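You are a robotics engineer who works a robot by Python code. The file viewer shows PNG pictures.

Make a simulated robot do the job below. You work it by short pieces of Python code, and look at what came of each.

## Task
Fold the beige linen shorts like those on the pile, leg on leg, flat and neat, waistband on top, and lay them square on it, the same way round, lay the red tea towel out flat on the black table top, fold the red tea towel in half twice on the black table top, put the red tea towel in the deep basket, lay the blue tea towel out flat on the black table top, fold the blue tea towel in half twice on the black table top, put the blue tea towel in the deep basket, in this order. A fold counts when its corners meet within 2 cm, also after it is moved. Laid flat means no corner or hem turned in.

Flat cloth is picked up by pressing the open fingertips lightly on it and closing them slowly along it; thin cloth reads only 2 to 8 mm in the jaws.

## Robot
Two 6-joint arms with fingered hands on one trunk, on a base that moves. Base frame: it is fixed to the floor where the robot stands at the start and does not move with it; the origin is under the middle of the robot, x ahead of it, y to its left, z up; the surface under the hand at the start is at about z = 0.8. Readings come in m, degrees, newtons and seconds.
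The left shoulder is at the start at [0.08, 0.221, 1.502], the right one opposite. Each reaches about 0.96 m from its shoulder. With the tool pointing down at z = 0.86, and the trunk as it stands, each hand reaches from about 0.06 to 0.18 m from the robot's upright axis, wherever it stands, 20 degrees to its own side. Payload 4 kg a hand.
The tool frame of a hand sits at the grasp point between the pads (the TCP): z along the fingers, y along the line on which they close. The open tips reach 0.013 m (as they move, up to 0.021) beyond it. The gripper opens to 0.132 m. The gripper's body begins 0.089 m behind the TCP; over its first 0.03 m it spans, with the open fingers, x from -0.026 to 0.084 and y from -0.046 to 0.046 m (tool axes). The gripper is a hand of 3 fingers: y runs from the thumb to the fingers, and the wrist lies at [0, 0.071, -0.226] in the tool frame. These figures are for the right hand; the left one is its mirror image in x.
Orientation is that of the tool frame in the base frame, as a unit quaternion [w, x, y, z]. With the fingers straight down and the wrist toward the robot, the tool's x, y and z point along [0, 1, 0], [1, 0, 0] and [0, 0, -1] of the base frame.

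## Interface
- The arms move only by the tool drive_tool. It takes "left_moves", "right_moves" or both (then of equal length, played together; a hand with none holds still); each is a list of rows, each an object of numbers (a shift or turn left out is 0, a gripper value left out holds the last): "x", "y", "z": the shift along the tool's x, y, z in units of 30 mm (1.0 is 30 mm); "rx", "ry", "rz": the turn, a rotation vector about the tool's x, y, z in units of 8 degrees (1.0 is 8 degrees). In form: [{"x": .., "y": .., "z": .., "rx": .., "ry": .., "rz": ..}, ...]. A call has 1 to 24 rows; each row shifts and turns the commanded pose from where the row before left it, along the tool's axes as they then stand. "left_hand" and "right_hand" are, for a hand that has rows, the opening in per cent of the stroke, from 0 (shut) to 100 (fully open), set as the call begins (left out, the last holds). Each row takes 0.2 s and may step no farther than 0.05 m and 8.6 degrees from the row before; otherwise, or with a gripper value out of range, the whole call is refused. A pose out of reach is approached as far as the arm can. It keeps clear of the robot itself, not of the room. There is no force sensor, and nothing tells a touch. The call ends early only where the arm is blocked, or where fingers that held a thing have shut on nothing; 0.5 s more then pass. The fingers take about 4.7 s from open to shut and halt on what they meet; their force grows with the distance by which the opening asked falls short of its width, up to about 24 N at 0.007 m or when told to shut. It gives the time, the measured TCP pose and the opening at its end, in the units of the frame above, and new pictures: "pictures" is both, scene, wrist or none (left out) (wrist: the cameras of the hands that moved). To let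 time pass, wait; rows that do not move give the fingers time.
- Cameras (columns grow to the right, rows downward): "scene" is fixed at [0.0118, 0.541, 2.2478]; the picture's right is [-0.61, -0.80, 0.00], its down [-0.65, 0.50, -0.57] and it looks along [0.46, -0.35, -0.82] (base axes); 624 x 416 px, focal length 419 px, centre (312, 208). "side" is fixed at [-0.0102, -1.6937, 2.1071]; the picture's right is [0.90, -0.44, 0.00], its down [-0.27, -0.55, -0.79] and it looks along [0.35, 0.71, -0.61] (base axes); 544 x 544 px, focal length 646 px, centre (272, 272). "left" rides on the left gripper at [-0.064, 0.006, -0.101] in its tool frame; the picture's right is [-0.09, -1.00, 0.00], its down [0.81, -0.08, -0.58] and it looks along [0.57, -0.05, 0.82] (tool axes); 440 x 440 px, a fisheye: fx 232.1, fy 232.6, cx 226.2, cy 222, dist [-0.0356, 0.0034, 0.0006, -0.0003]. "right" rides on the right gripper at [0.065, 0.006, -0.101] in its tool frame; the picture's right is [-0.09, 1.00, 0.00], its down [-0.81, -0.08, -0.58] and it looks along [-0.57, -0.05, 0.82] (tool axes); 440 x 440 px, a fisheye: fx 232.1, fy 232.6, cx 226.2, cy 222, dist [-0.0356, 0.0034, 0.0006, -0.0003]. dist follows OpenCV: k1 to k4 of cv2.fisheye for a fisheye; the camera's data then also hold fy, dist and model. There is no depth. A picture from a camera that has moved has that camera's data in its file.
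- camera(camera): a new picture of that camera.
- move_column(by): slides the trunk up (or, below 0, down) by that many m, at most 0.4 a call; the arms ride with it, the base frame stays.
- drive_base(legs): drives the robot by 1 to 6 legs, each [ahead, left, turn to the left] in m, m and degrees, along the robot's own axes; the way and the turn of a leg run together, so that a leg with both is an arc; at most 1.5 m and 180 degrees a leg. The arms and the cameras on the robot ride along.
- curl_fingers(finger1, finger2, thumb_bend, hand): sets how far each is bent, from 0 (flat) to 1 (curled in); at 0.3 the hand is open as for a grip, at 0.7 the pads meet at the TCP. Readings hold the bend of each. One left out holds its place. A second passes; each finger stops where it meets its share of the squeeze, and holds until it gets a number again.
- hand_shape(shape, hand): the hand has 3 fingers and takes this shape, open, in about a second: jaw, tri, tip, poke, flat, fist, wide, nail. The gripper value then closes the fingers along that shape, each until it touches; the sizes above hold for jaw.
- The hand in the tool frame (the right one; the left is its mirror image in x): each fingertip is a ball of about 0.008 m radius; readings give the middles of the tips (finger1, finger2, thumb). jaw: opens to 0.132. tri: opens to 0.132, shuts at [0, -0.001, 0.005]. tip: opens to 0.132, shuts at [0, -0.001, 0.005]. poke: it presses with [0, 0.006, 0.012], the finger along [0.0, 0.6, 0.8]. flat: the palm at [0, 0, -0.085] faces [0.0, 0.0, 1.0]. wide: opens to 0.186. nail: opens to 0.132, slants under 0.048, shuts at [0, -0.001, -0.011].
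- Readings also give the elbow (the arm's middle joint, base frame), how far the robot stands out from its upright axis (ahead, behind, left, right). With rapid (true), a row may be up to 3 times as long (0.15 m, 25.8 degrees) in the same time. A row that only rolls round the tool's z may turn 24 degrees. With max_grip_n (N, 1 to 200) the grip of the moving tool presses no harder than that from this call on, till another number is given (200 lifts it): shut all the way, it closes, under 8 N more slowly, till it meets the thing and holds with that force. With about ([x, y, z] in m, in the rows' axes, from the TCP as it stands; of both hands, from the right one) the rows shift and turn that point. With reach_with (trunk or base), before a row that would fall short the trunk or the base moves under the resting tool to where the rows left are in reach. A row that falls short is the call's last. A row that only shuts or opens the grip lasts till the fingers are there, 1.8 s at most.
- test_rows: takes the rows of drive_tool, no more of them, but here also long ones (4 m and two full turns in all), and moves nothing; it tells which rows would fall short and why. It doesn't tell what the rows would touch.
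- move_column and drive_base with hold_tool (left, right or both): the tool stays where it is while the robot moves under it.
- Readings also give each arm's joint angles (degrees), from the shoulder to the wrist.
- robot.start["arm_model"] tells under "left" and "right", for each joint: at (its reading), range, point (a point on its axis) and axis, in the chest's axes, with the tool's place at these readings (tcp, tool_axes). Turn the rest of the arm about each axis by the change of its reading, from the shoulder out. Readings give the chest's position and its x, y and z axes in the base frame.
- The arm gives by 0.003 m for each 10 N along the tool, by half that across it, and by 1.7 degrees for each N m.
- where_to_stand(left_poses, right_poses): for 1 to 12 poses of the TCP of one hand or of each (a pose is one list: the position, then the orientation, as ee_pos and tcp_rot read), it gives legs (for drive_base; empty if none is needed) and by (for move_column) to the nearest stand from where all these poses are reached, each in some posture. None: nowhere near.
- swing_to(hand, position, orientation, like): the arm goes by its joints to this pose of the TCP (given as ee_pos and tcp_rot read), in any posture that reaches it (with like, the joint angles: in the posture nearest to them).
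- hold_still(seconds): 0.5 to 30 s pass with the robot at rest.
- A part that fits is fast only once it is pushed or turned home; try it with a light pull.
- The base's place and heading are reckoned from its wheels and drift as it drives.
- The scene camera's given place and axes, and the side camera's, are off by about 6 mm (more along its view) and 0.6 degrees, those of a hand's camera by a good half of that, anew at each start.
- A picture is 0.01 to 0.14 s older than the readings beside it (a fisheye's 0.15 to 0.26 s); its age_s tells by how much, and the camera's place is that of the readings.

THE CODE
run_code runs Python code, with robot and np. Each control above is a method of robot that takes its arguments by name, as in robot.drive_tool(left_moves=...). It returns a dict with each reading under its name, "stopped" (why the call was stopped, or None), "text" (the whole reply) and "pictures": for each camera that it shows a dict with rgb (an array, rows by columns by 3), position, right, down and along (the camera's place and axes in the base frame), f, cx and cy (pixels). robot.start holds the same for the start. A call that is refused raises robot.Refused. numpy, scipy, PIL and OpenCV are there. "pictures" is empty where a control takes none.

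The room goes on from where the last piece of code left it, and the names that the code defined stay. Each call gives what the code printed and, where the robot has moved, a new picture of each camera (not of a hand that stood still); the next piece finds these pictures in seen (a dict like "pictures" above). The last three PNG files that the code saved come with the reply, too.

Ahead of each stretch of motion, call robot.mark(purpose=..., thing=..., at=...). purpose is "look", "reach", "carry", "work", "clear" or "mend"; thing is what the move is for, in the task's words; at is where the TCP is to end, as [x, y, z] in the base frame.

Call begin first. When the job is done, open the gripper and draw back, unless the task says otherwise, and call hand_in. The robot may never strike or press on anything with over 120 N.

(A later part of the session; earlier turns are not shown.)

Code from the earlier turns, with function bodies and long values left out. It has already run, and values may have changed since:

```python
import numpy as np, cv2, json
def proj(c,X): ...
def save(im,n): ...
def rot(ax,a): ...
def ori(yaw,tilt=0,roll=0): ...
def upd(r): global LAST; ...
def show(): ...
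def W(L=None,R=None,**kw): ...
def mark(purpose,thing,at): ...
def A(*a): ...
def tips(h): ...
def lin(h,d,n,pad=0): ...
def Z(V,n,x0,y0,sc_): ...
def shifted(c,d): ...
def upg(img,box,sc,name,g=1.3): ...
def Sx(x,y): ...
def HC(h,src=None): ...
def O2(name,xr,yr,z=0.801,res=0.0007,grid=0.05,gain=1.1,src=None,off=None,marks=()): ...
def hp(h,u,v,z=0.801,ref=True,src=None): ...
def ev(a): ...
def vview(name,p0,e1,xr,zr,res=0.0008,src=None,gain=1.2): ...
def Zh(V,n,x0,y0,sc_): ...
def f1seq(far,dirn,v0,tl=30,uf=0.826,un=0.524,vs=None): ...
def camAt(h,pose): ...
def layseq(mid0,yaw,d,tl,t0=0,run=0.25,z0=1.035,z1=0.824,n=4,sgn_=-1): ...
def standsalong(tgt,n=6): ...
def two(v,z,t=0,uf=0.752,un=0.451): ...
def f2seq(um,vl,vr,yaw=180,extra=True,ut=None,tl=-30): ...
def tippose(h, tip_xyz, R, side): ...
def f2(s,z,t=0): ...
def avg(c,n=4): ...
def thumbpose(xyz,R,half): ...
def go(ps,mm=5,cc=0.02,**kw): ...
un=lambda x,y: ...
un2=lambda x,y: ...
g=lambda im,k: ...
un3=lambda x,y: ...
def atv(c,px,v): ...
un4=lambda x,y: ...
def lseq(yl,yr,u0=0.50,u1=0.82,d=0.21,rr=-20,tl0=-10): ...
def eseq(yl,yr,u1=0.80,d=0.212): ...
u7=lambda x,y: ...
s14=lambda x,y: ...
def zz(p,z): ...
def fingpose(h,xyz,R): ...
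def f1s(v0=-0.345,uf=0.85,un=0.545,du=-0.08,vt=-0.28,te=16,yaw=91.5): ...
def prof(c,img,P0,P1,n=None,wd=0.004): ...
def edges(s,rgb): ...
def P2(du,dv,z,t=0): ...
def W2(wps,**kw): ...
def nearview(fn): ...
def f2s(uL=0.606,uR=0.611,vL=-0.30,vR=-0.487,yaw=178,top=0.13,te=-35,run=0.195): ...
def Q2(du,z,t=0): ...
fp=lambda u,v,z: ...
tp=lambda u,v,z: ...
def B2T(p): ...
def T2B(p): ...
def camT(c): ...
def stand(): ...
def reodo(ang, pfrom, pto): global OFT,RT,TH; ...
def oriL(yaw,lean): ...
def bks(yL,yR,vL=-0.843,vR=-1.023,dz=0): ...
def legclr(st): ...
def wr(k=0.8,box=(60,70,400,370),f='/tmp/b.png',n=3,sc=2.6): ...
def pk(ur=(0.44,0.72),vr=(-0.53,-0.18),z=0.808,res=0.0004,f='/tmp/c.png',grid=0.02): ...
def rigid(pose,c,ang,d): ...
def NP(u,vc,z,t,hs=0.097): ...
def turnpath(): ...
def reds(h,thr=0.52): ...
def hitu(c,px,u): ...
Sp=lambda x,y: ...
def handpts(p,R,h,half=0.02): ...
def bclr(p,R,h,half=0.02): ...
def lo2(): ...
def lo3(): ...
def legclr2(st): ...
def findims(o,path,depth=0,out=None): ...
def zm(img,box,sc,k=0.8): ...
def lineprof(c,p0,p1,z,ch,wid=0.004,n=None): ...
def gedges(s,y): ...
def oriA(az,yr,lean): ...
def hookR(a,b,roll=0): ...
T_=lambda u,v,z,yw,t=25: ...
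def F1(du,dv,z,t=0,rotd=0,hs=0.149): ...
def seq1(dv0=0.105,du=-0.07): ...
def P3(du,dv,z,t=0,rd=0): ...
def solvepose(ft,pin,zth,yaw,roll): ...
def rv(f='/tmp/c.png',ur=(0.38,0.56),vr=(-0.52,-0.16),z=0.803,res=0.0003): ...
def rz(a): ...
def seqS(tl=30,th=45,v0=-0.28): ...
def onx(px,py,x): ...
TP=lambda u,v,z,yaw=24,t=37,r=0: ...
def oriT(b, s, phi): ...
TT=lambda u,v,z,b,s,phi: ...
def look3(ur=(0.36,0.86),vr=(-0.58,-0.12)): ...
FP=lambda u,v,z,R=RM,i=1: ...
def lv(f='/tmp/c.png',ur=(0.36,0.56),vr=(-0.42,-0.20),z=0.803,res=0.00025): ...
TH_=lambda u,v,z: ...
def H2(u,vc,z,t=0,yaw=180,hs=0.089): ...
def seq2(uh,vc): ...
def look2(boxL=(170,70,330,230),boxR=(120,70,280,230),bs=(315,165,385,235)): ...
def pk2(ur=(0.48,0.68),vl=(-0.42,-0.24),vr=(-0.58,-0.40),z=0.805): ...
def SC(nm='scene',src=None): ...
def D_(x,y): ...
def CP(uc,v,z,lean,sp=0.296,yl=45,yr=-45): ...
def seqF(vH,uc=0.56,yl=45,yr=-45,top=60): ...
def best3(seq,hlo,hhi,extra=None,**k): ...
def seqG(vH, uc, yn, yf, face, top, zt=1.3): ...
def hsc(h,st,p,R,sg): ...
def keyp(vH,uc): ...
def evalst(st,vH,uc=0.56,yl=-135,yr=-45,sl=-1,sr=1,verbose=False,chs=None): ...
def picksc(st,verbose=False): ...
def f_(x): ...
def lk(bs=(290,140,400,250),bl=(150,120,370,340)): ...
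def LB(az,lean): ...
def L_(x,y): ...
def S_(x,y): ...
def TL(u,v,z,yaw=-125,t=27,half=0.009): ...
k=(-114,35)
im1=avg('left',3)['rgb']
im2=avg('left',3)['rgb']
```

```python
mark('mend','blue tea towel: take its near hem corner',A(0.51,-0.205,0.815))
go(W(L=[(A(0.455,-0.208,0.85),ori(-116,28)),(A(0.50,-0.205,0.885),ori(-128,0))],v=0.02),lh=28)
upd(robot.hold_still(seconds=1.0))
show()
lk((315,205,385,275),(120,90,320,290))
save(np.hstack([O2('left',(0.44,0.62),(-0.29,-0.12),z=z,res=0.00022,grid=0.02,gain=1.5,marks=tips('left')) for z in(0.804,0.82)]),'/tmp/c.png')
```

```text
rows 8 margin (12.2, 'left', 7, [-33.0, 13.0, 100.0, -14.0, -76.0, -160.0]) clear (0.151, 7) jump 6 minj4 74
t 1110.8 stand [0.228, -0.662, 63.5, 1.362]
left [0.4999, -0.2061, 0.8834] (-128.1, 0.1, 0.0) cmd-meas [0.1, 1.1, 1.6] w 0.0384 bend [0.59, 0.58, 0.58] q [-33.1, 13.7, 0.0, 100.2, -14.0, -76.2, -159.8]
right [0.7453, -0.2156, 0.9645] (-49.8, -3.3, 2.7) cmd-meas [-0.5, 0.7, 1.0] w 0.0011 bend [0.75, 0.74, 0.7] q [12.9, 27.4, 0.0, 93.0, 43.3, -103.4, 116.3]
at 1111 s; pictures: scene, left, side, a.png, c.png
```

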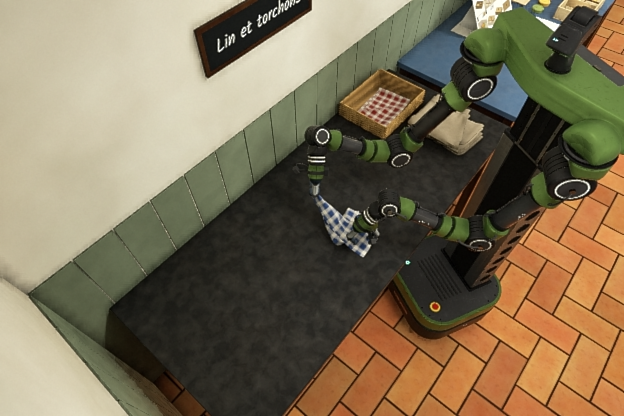

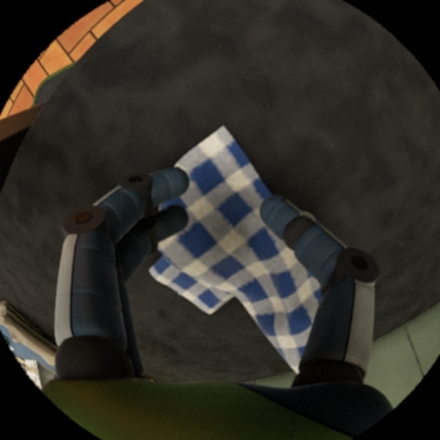

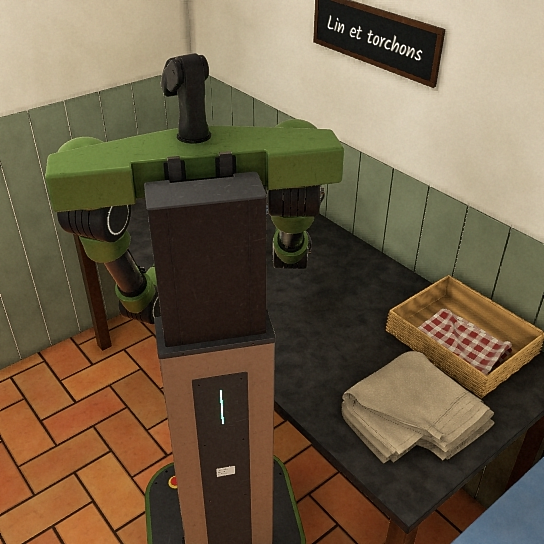

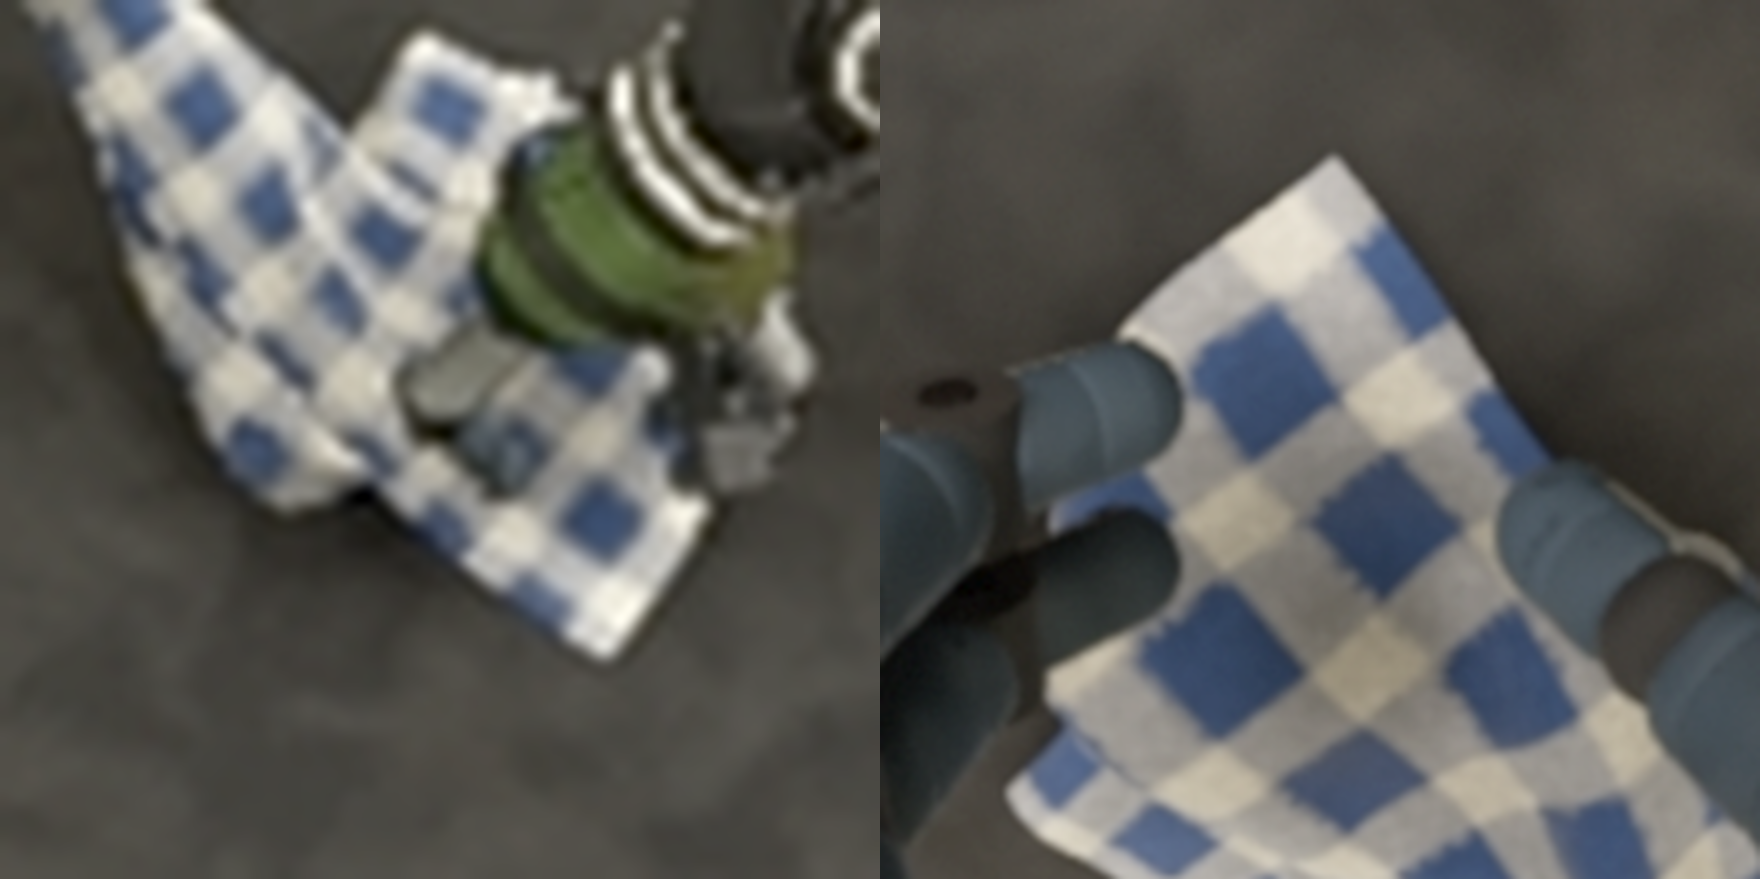

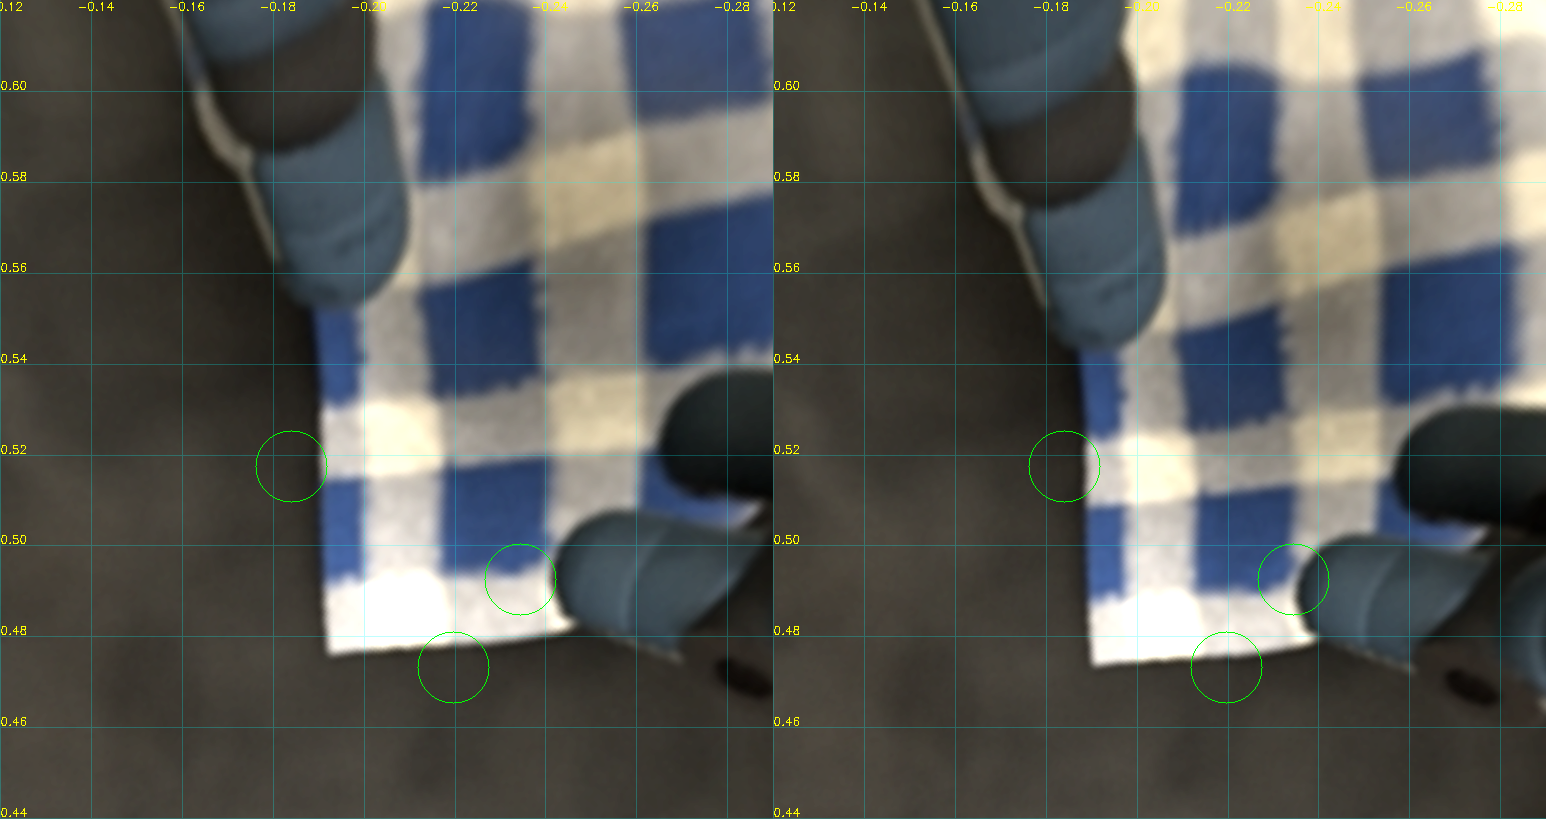

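```python
Rl=ori(-135,0)
ps=W(L=[(A(0.504,-0.218,0.845),Rl),(A(0.504,-0.2185,0.8146),Rl)],R=[(A(0.735,-0.215,0.955),rot('x',4)@ori(-50)),(A(0.725,-0.215,0.945),rot('x',4)@ori(-50))],v=0.012)
go(ps)
show(); print(tips('left').round(4)); im1=avg('left',3)['rgb']
upd(robot.curl_fingers(hand='left',finger1=0.76,finger2=0.76,thumb_bend=0.71))
upd(robot.hold_still(seconds=2.0))
show(); print(tips('left').round(4)); im2=avg('left',3)['rgb']
save(np.hstack([zm(i,(110,100,330,320),4,0.7) for i in(im1,im2)]),'/tmp/a.png')
```

```text
rows 8 margin (7.7, 'left', 4, [-34.0, 11.0, 96.0, -10.0, -68.0, -164.0]) clear (0.132, 7) jump 2 minj4 93
t 1112.8 stand [0.228, -0.662, 63.5, 1.362]
left [0.5045, -0.2197, 0.8151] (-135.0, 0.1, 0.1) cmd-meas [-0.5, 1.2, -0.5] w 0.0387 bend [0.59, 0.58, 0.58] q [-33.7, 10.7, 0.0, 92.4, -10.6, -64.4, -163.5]
right [0.7253, -0.216, 0.9443] (-50.3, -3.3, 2.7) cmd-meas [-0.3, 1.0, 0.7] w 0.0011 bend [0.75, 0.74, 0.7] q [11.2, 24.4, 0.0, 94.1, 42.3, -100.7, 116.5]
[[ 0.4765 -0.2299  0.8105]
 [ 0.4942 -0.2468  0.8102]
 [ 0.5246 -0.1999  0.8111]]
t 1116.2 stand [0.228, -0.662, 63.5, 1.362]
left [0.5045, -0.2194, 0.815] (-135.0, -0.2, 0.2) cmd-meas [-0.5, 0.9, -0.4] w 0.0026 bend [0.73, 0.75, 0.69] q [-33.7, 10.6, 0.0, 92.5, -10.7, -64.2, -163.4]
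right [0.7253, -0.2157, 0.9442] (-50.3, -3.3, 2.7) cmd-meas [-0.3, 0.7, 0.8] w 0.0011 bend [0.75, 0.74, 0.7] q [11.2, 24.5, 0.0, 94.1, 42.3, -100.7, 116.5]
[[ 0.4941 -0.2137  0.8153]
 [ 0.5129 -0.2279  0.8164]
 [ 0.5116 -0.2122  0.8115]]
at 1116 s; pictures: scene, right, left, side, a.png
```

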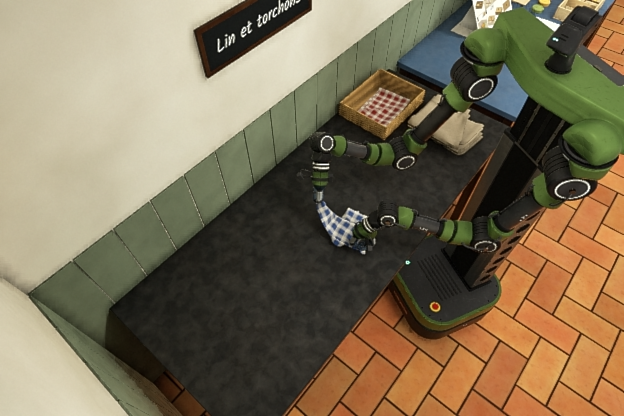

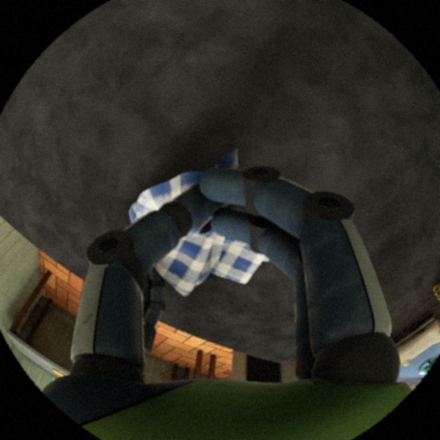

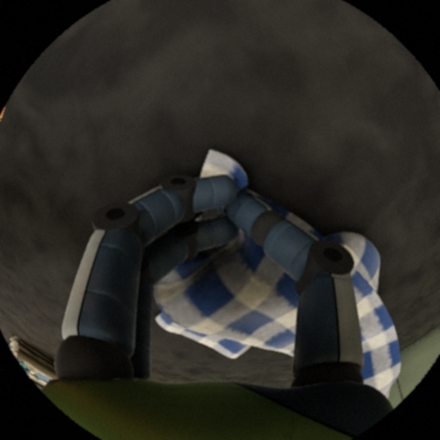

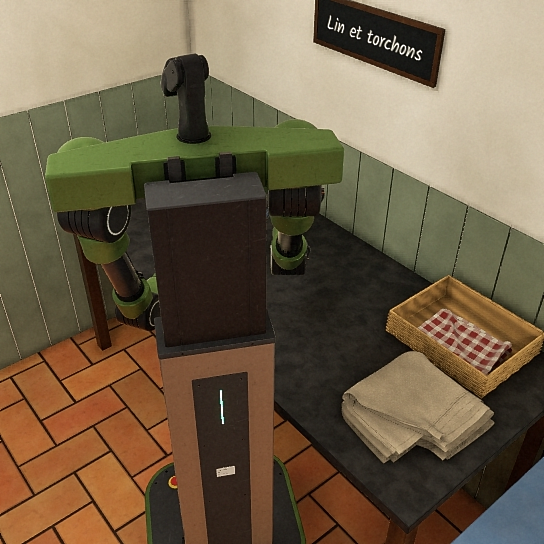

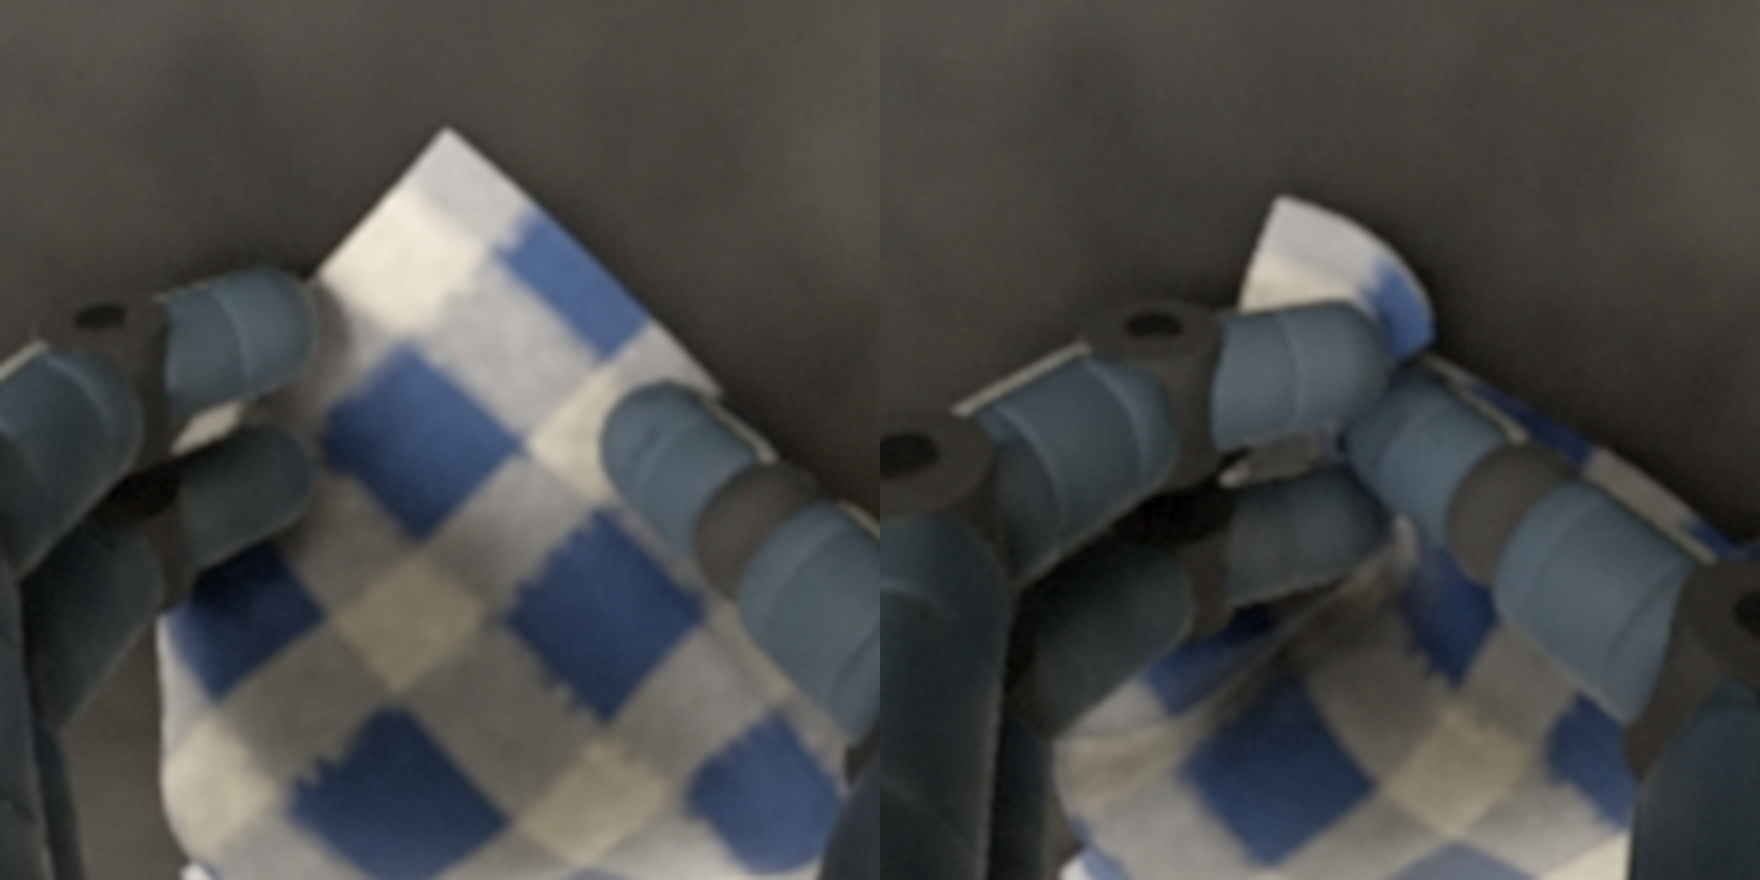

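```python
mark('mend','blue tea towel: hang it by its hem corners',A(0.41,-0.16,1.3))
go(W(L=[(A(0.500,-0.217,0.835),ori(-133)),(A(0.478,-0.213,0.875),ori(-125))],v=0.012))
show()
lk((305,185,395,275),(120,90,320,290))
```

```text
rows 8 margin (9.1, 'left', 0, [-34.0, 10.0, 94.0, -11.0, -65.0, -163.0]) clear (0.132, 0) jump 2 minj4 94
t 1118.2 stand [0.228, -0.662, 63.5, 1.362]
left [0.4778, -0.2141, 0.8731] (-125.1, 0.0, 0.3) cmd-meas [0.2, 1.1, 1.9] w 0.0019 bend [0.74, 0.75, 0.7] q [-32.8, 10.0, 0.0, 103.3, -15.6, -76.2, -157.0]
right [0.7255, -0.2155, 0.9441] (-50.3, -3.3, 2.5) cmd-meas [-0.5, 0.5, 0.9] w 0.0011 bend [0.75, 0.74, 0.7] q [11.2, 24.4, 0.0, 94.2, 42.3, -100.7, 116.5]
at 1118 s; pictures: scene, left, side, a.png
```

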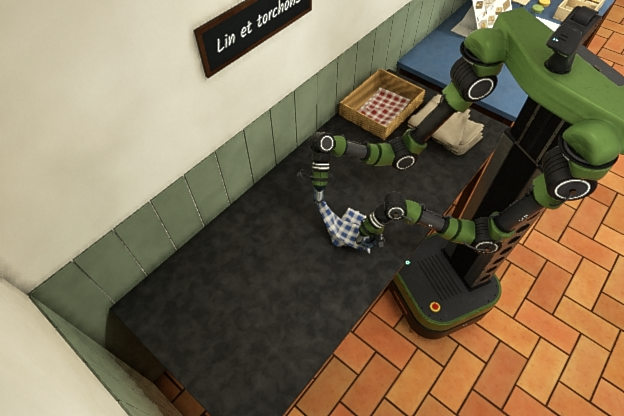

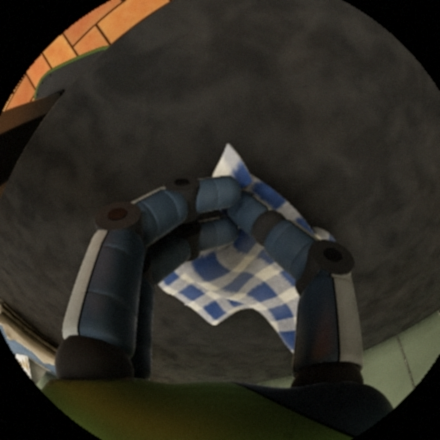

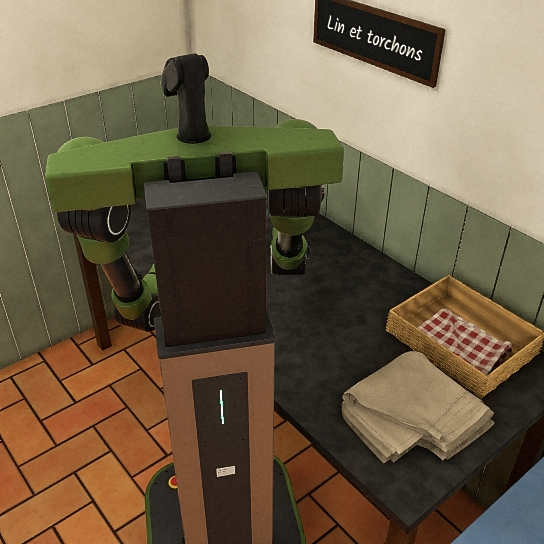

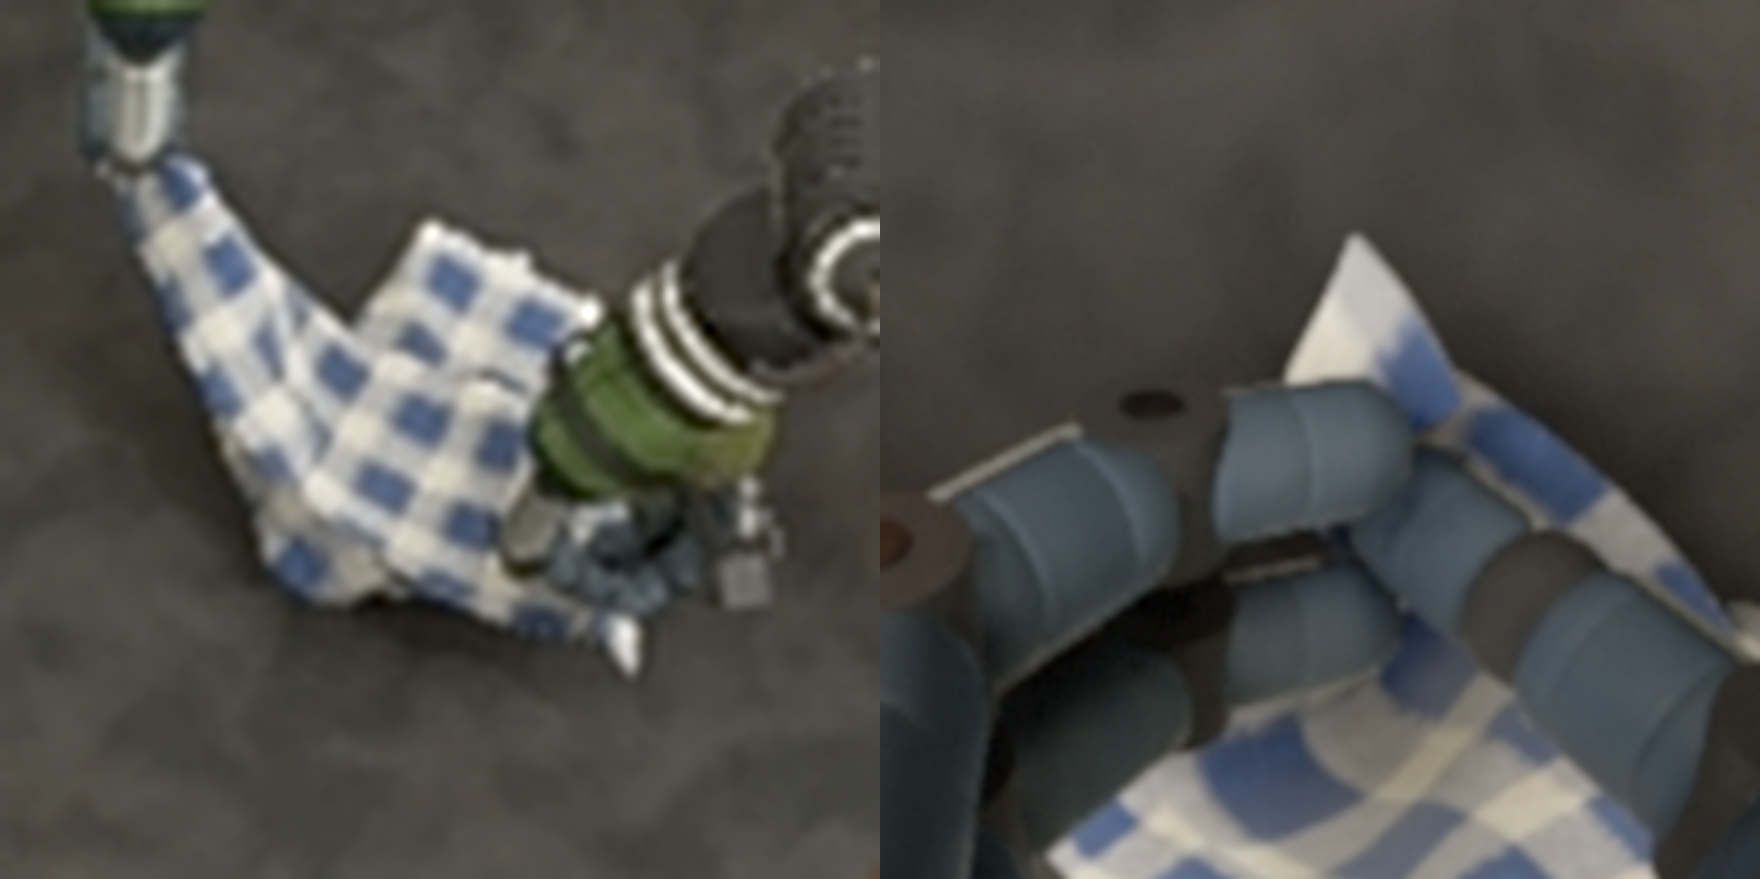

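```python
seen['left']=avg('left',12)
cl=HC('left'); im=zm(seen['left']['rgb'],(185,165,275,255),10,0.5).copy()
for t in tips('left'):
    p=(proj(cl,t)-np.array([185,165])+0.5)*10; cv2.circle(im,(int(p[0]),int(p[1])),4,(0,255,0),-1)
save(im,'/tmp/a.png')
```

```text
at 1118 s; pictures: a.png
```

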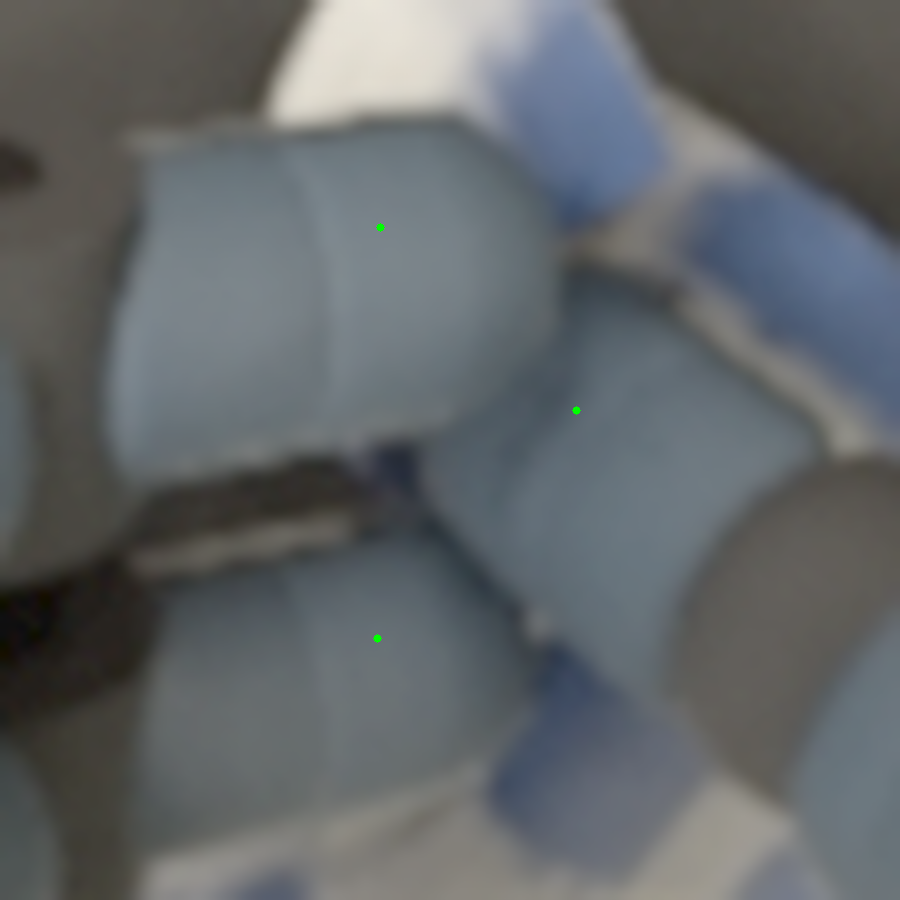

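```python
mark('mend','blue tea towel: take its near hem corner deeper',A(0.51,-0.226,0.815))
go(W(L=[(A(0.478,-0.210,0.84),ori(-131)),(A(0.497,-0.219,0.8215),ori(-135))],v=0.014))
go({'left':lin('left',(0,0,0.002),4)},lh=35)
go(W(L=[(A(0.503,-0.223,0.85),ori(-135))],v=0.012))
show()
lk((315,205,385,275),(120,90,320,290))
save(np.hstack([O2('left',(0.44,0.62),(-0.30,-0.13),z=z,res=0.00022,grid=0.02,gain=1.5,marks=tips('left')) for z in(0.805,0.815)]),'/tmp/c.png')
```

```text
rows 7 margin (7.8, 'left', 6, [-33.0, 9.0, 95.0, -10.0, -66.0, -164.0]) clear (0.138, 6) jump 2 minj4 95
rows 4 margin (7.7, 'left', 1, [-33.0, 9.0, 95.0, -10.0, -66.0, -164.0]) clear (0.138, 0) jump 0 minj4 95
rows 4 margin (7.7, 'left', 0, [-33.0, 9.0, 96.0, -10.0, -67.0, -164.0]) clear (0.132, 3) jump 2 minj4 96
t 1122.9 stand [0.228, -0.662, 63.5, 1.362]
left [0.5033, -0.2242, 0.8481] (-134.7, 0.2, 0.1) cmd-meas [-0.3, 1.2, 1.9] w 0.047 bend [0.56, 0.56, 0.56] q [-34.3, 11.1, 0.0, 97.6, -10.8, -70.2, -163.8]
right [0.7255, -0.2155, 0.944] (-50.3, -3.3, 2.5) cmd-meas [-0.5, 0.5, 1.0] w 0.0011 bend [0.75, 0.74, 0.7] q [11.2, 24.4, 0.0, 94.2, 42.3, -100.7, 116.5]
at 1123 s; pictures: scene, left, side, a.png, c.png
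```

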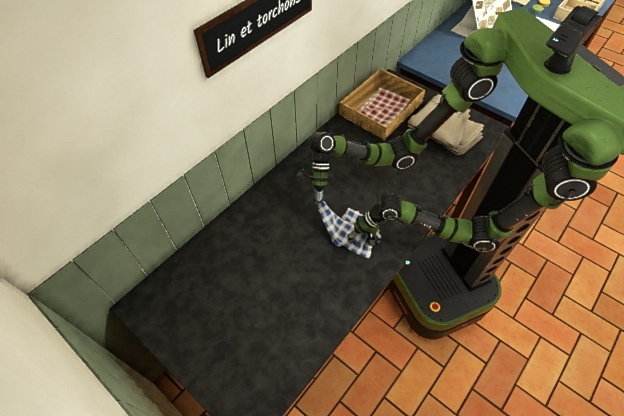

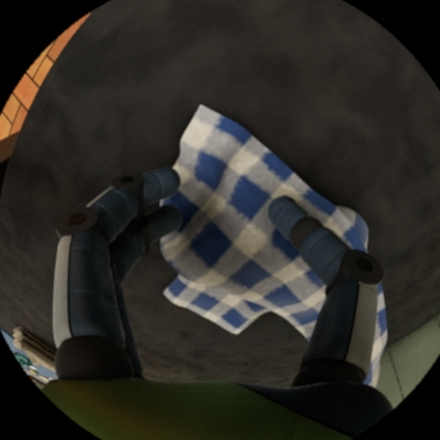

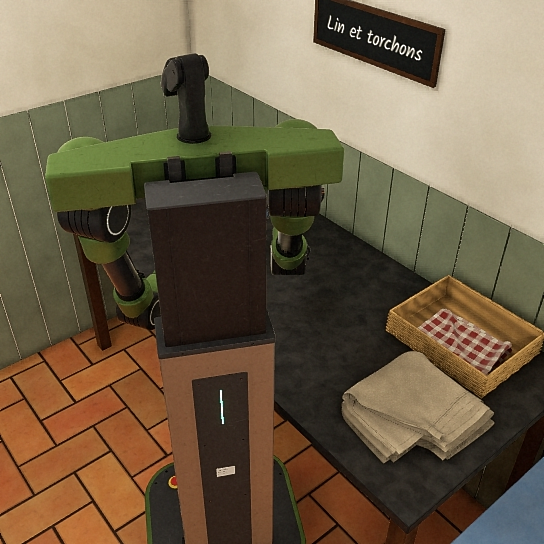

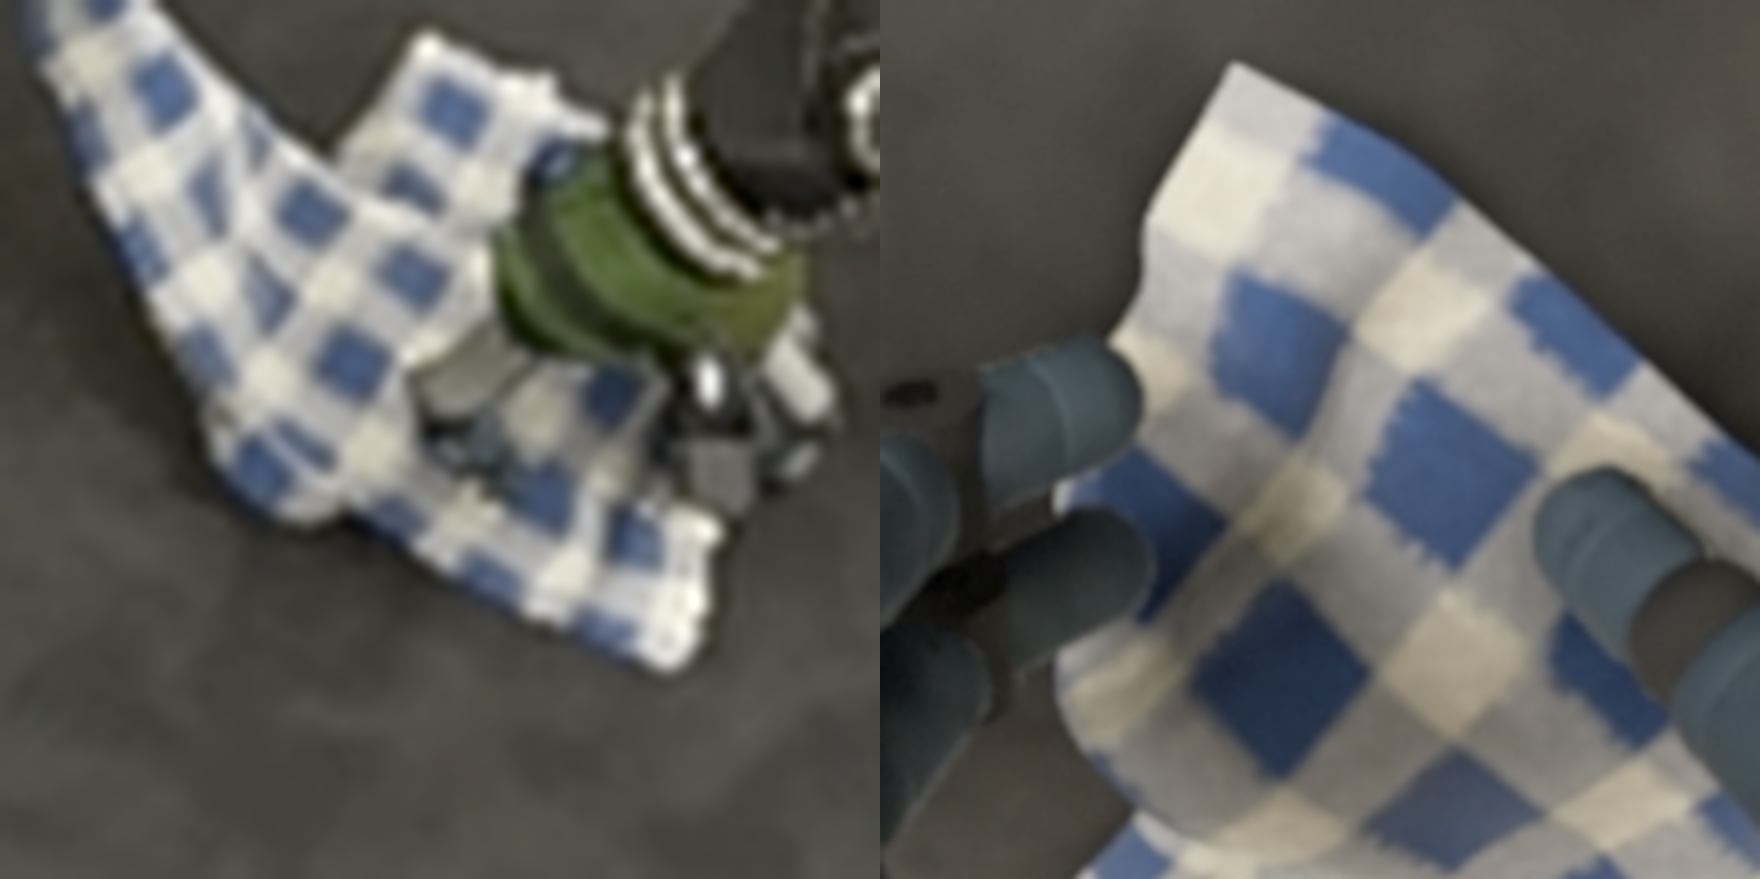

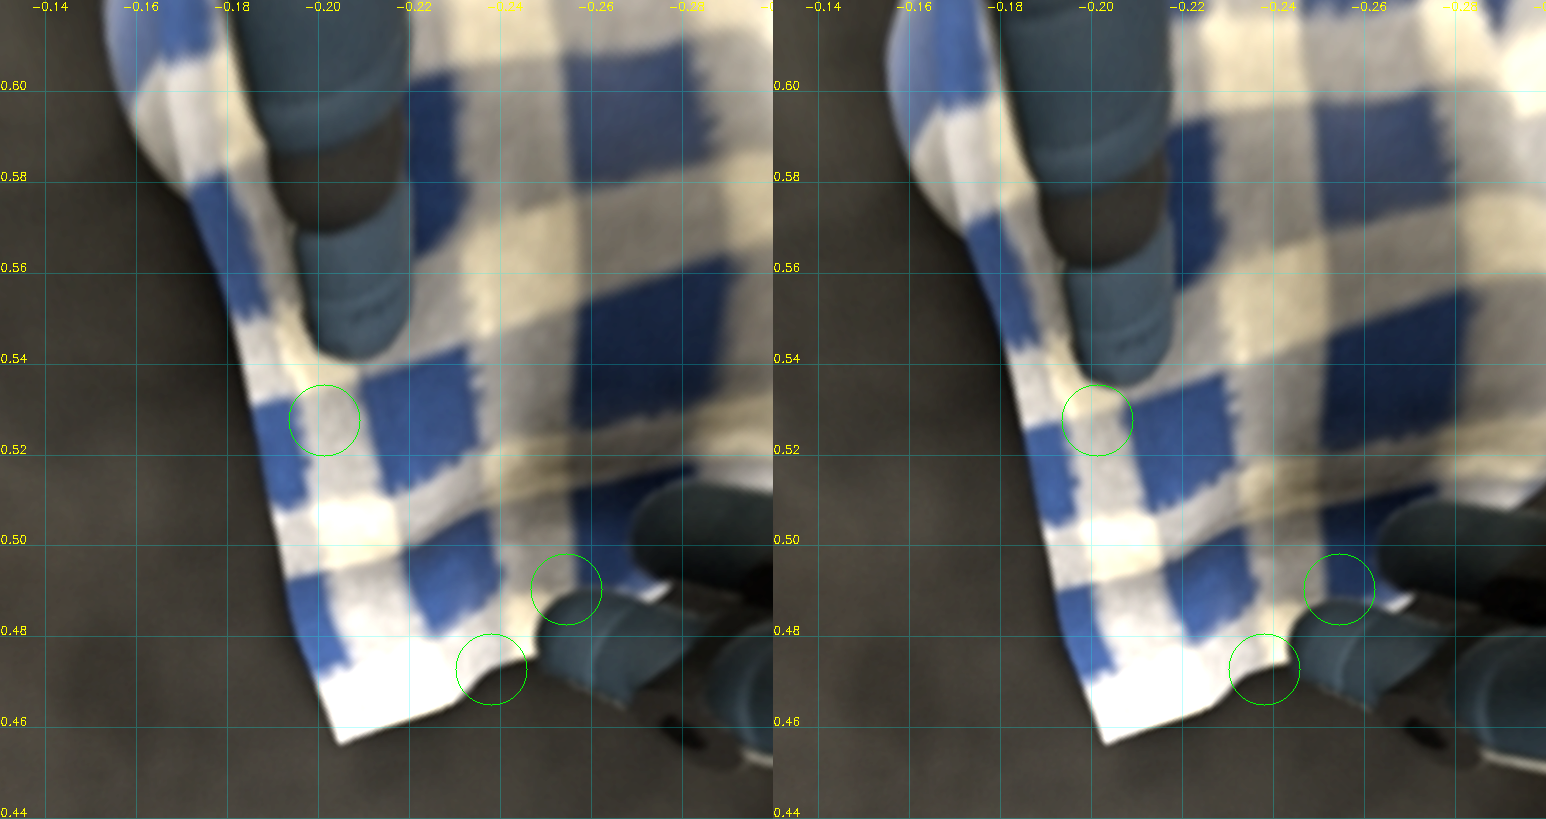

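```python
Rl=ori(-125,-1.5)
go(W(L=[(A(0.5035,-0.2205,0.830),Rl),(A(0.5035,-0.2205,0.8140),Rl)],v=0.008),lh=31)
show(); print(tips('left').round(4)); im1=avg('left',3)['rgb']
go({'left':lin('left',(0,0,0.0),8)},lh=0)
show(); print(tips('left').round(4)); im2=avg('left',3)['rgb']
save(np.hstack([zm(i,(110,100,330,320),4,0.7) for i in(im1,im2)]),'/tmp/a.png')
```

```text
rows 7 margin (9.6, 'left', 0, [-34.0, 10.0, 98.0, -12.0, -70.0, -162.0]) clear (0.13, 3) jump 4 minj4 93
t 1124.8 stand [0.228, -0.662, 63.5, 1.362]
left [0.5042, -0.2216, 0.8154] (-125.1, -1.5, 0.4) cmd-meas [-0.7, 1.1, -1.4] w 0.0403 bend [0.58, 0.58, 0.58] q [-35.6, 10.3, 0.0, 92.7, -19.0, -65.8, -150.8]
right [0.7251, -0.2157, 0.9441] (-50.3, -3.3, 2.7) cmd-meas [-0.1, 0.7, 0.9] w 0.0011 bend [0.75, 0.74, 0.7] q [11.2, 24.5, 0.0, 94.0, 42.3, -100.7, 116.5]
[[ 0.4781 -0.2371  0.8102]
 [ 0.4978 -0.252   0.8093]
 [ 0.5218 -0.1968  0.8121]]
rows 8 margin (21.3, 'left', 0, [-36.0, 10.0, 93.0, -19.0, -66.0, -151.0]) clear (0.132, 0) jump 0 minj4 93
t 1129.0 stand [0.228, -0.662, 63.5, 1.362]
left [0.5049, -0.2215, 0.8152] (-125.1, -1.7, 0.4) cmd-meas [-1.4, 1.0, -1.2] w 0.0 bend [0.7, 0.71, 0.7] q [-35.7, 10.3, 0.0, 92.6, -19.1, -65.7, -150.7]
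right [0.7253, -0.2157, 0.9442] (-50.3, -3.3, 2.7) cmd-meas [-0.3, 0.7, 0.8] w 0.0011 bend [0.75, 0.74, 0.7] q [11.2, 24.5, 0.0, 94.1, 42.3, -100.7, 116.5]
[[ 0.4906 -0.22    0.81  ]
 [ 0.5109 -0.2329  0.809 ]
 [ 0.508  -0.2182  0.8103]]
at 1129 s; pictures: scene, left, side, a.png
```

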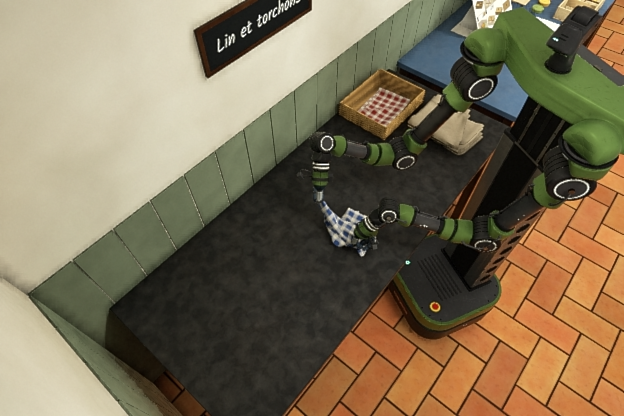

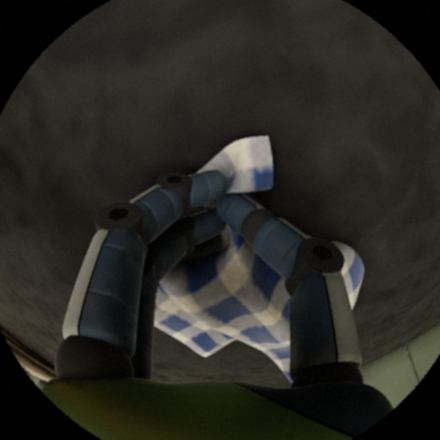

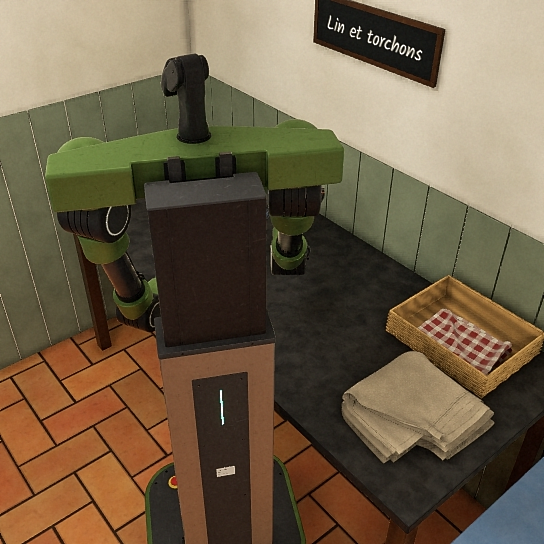

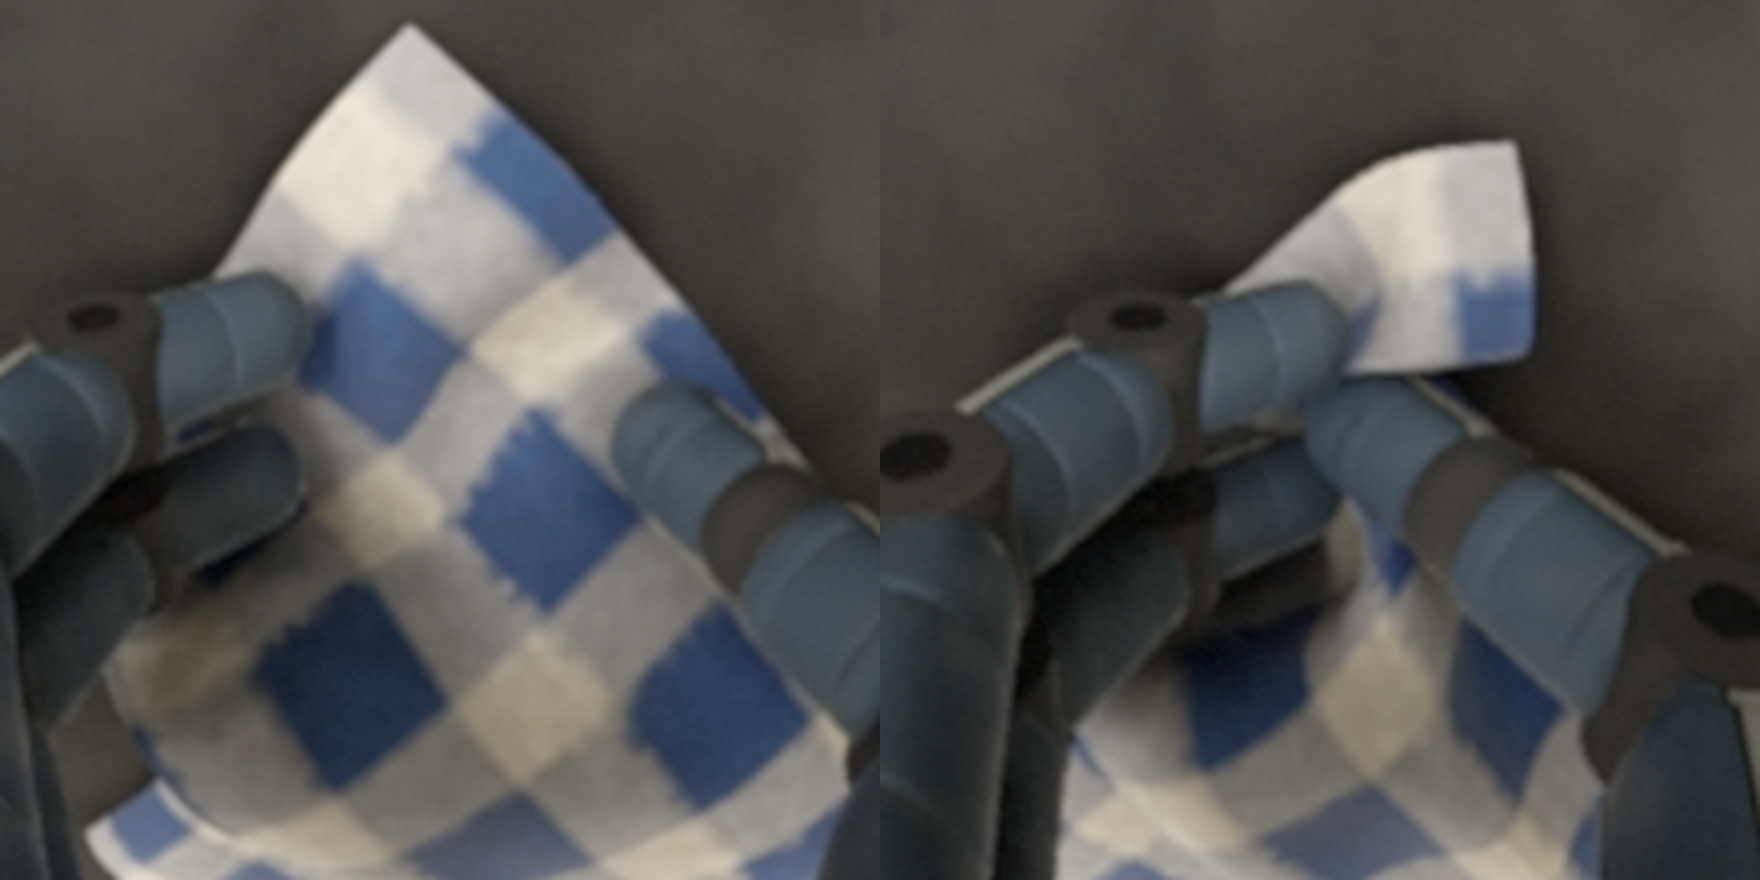

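```python
mark('mend','blue tea towel: bite its near hem corner, thumb under the hem',A(0.49,-0.21,0.82))
go({'left':lin('left',(0,0,0.0025),5)},lh=31)
ps=W(L=[(A(0.508,-0.212,0.85),ori(-118,5)),TL(0.535,-0.150,0.855,-102,25)],R=[(A(0.735,-0.215,0.96),rot('x',4)@ori(-50)),(A(0.752,-0.215,0.985),rot('x',6)@ori(-50))],v=0.02)
go(ps)
upd(robot.curl_fingers(hand='left',finger1=0.42,finger2=0.42,thumb_bend=0.7))
upd(robot.hold_still(seconds=0.8))
show()
lk((305,195,385,275),(100,60,340,300))
save(np.hstack([O2('left',(0.44,0.62),(-0.29,-0.12),z=z,res=0.00022,grid=0.02,gain=1.5,marks=tips('left')[2:]) for z in(0.805,0.825)]),'/tmp/c.png')
```

```text
rows 5 margin (21.2, 'left', 4, [-36.0, 10.0, 93.0, -19.0, -66.0, -151.0]) clear (0.132, 4) jump 0 minj4 93
rows 7 margin (10.8, 'right', 6, [14.0, 28.0, 95.0, 44.0, -104.0, 117.0]) clear (0.116, 4) jump 9 minj4 62
t 1135.0 stand [0.228, -0.662, 63.5, 1.362]
left [0.5337, -0.1576, 0.8607] (-101.9, 25.1, 0.0) cmd-meas [-0.0, 1.3, 1.7] w 0.0494 bend [0.42, 0.42, 0.7] q [-26.0, 36.7, 0.0, 61.8, -9.6, -87.0, -139.8]
right [0.7528, -0.2155, 0.9838] (-50.3, -4.4, 3.5) cmd-meas [-0.8, 0.5, 1.2] w 0.0011 bend [0.75, 0.74, 0.7] q [13.9, 28.6, 0.0, 94.4, 44.7, -104.4, 117.5]
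at 1135 s; pictures: scene, right, left, side, a.png, c.png
```

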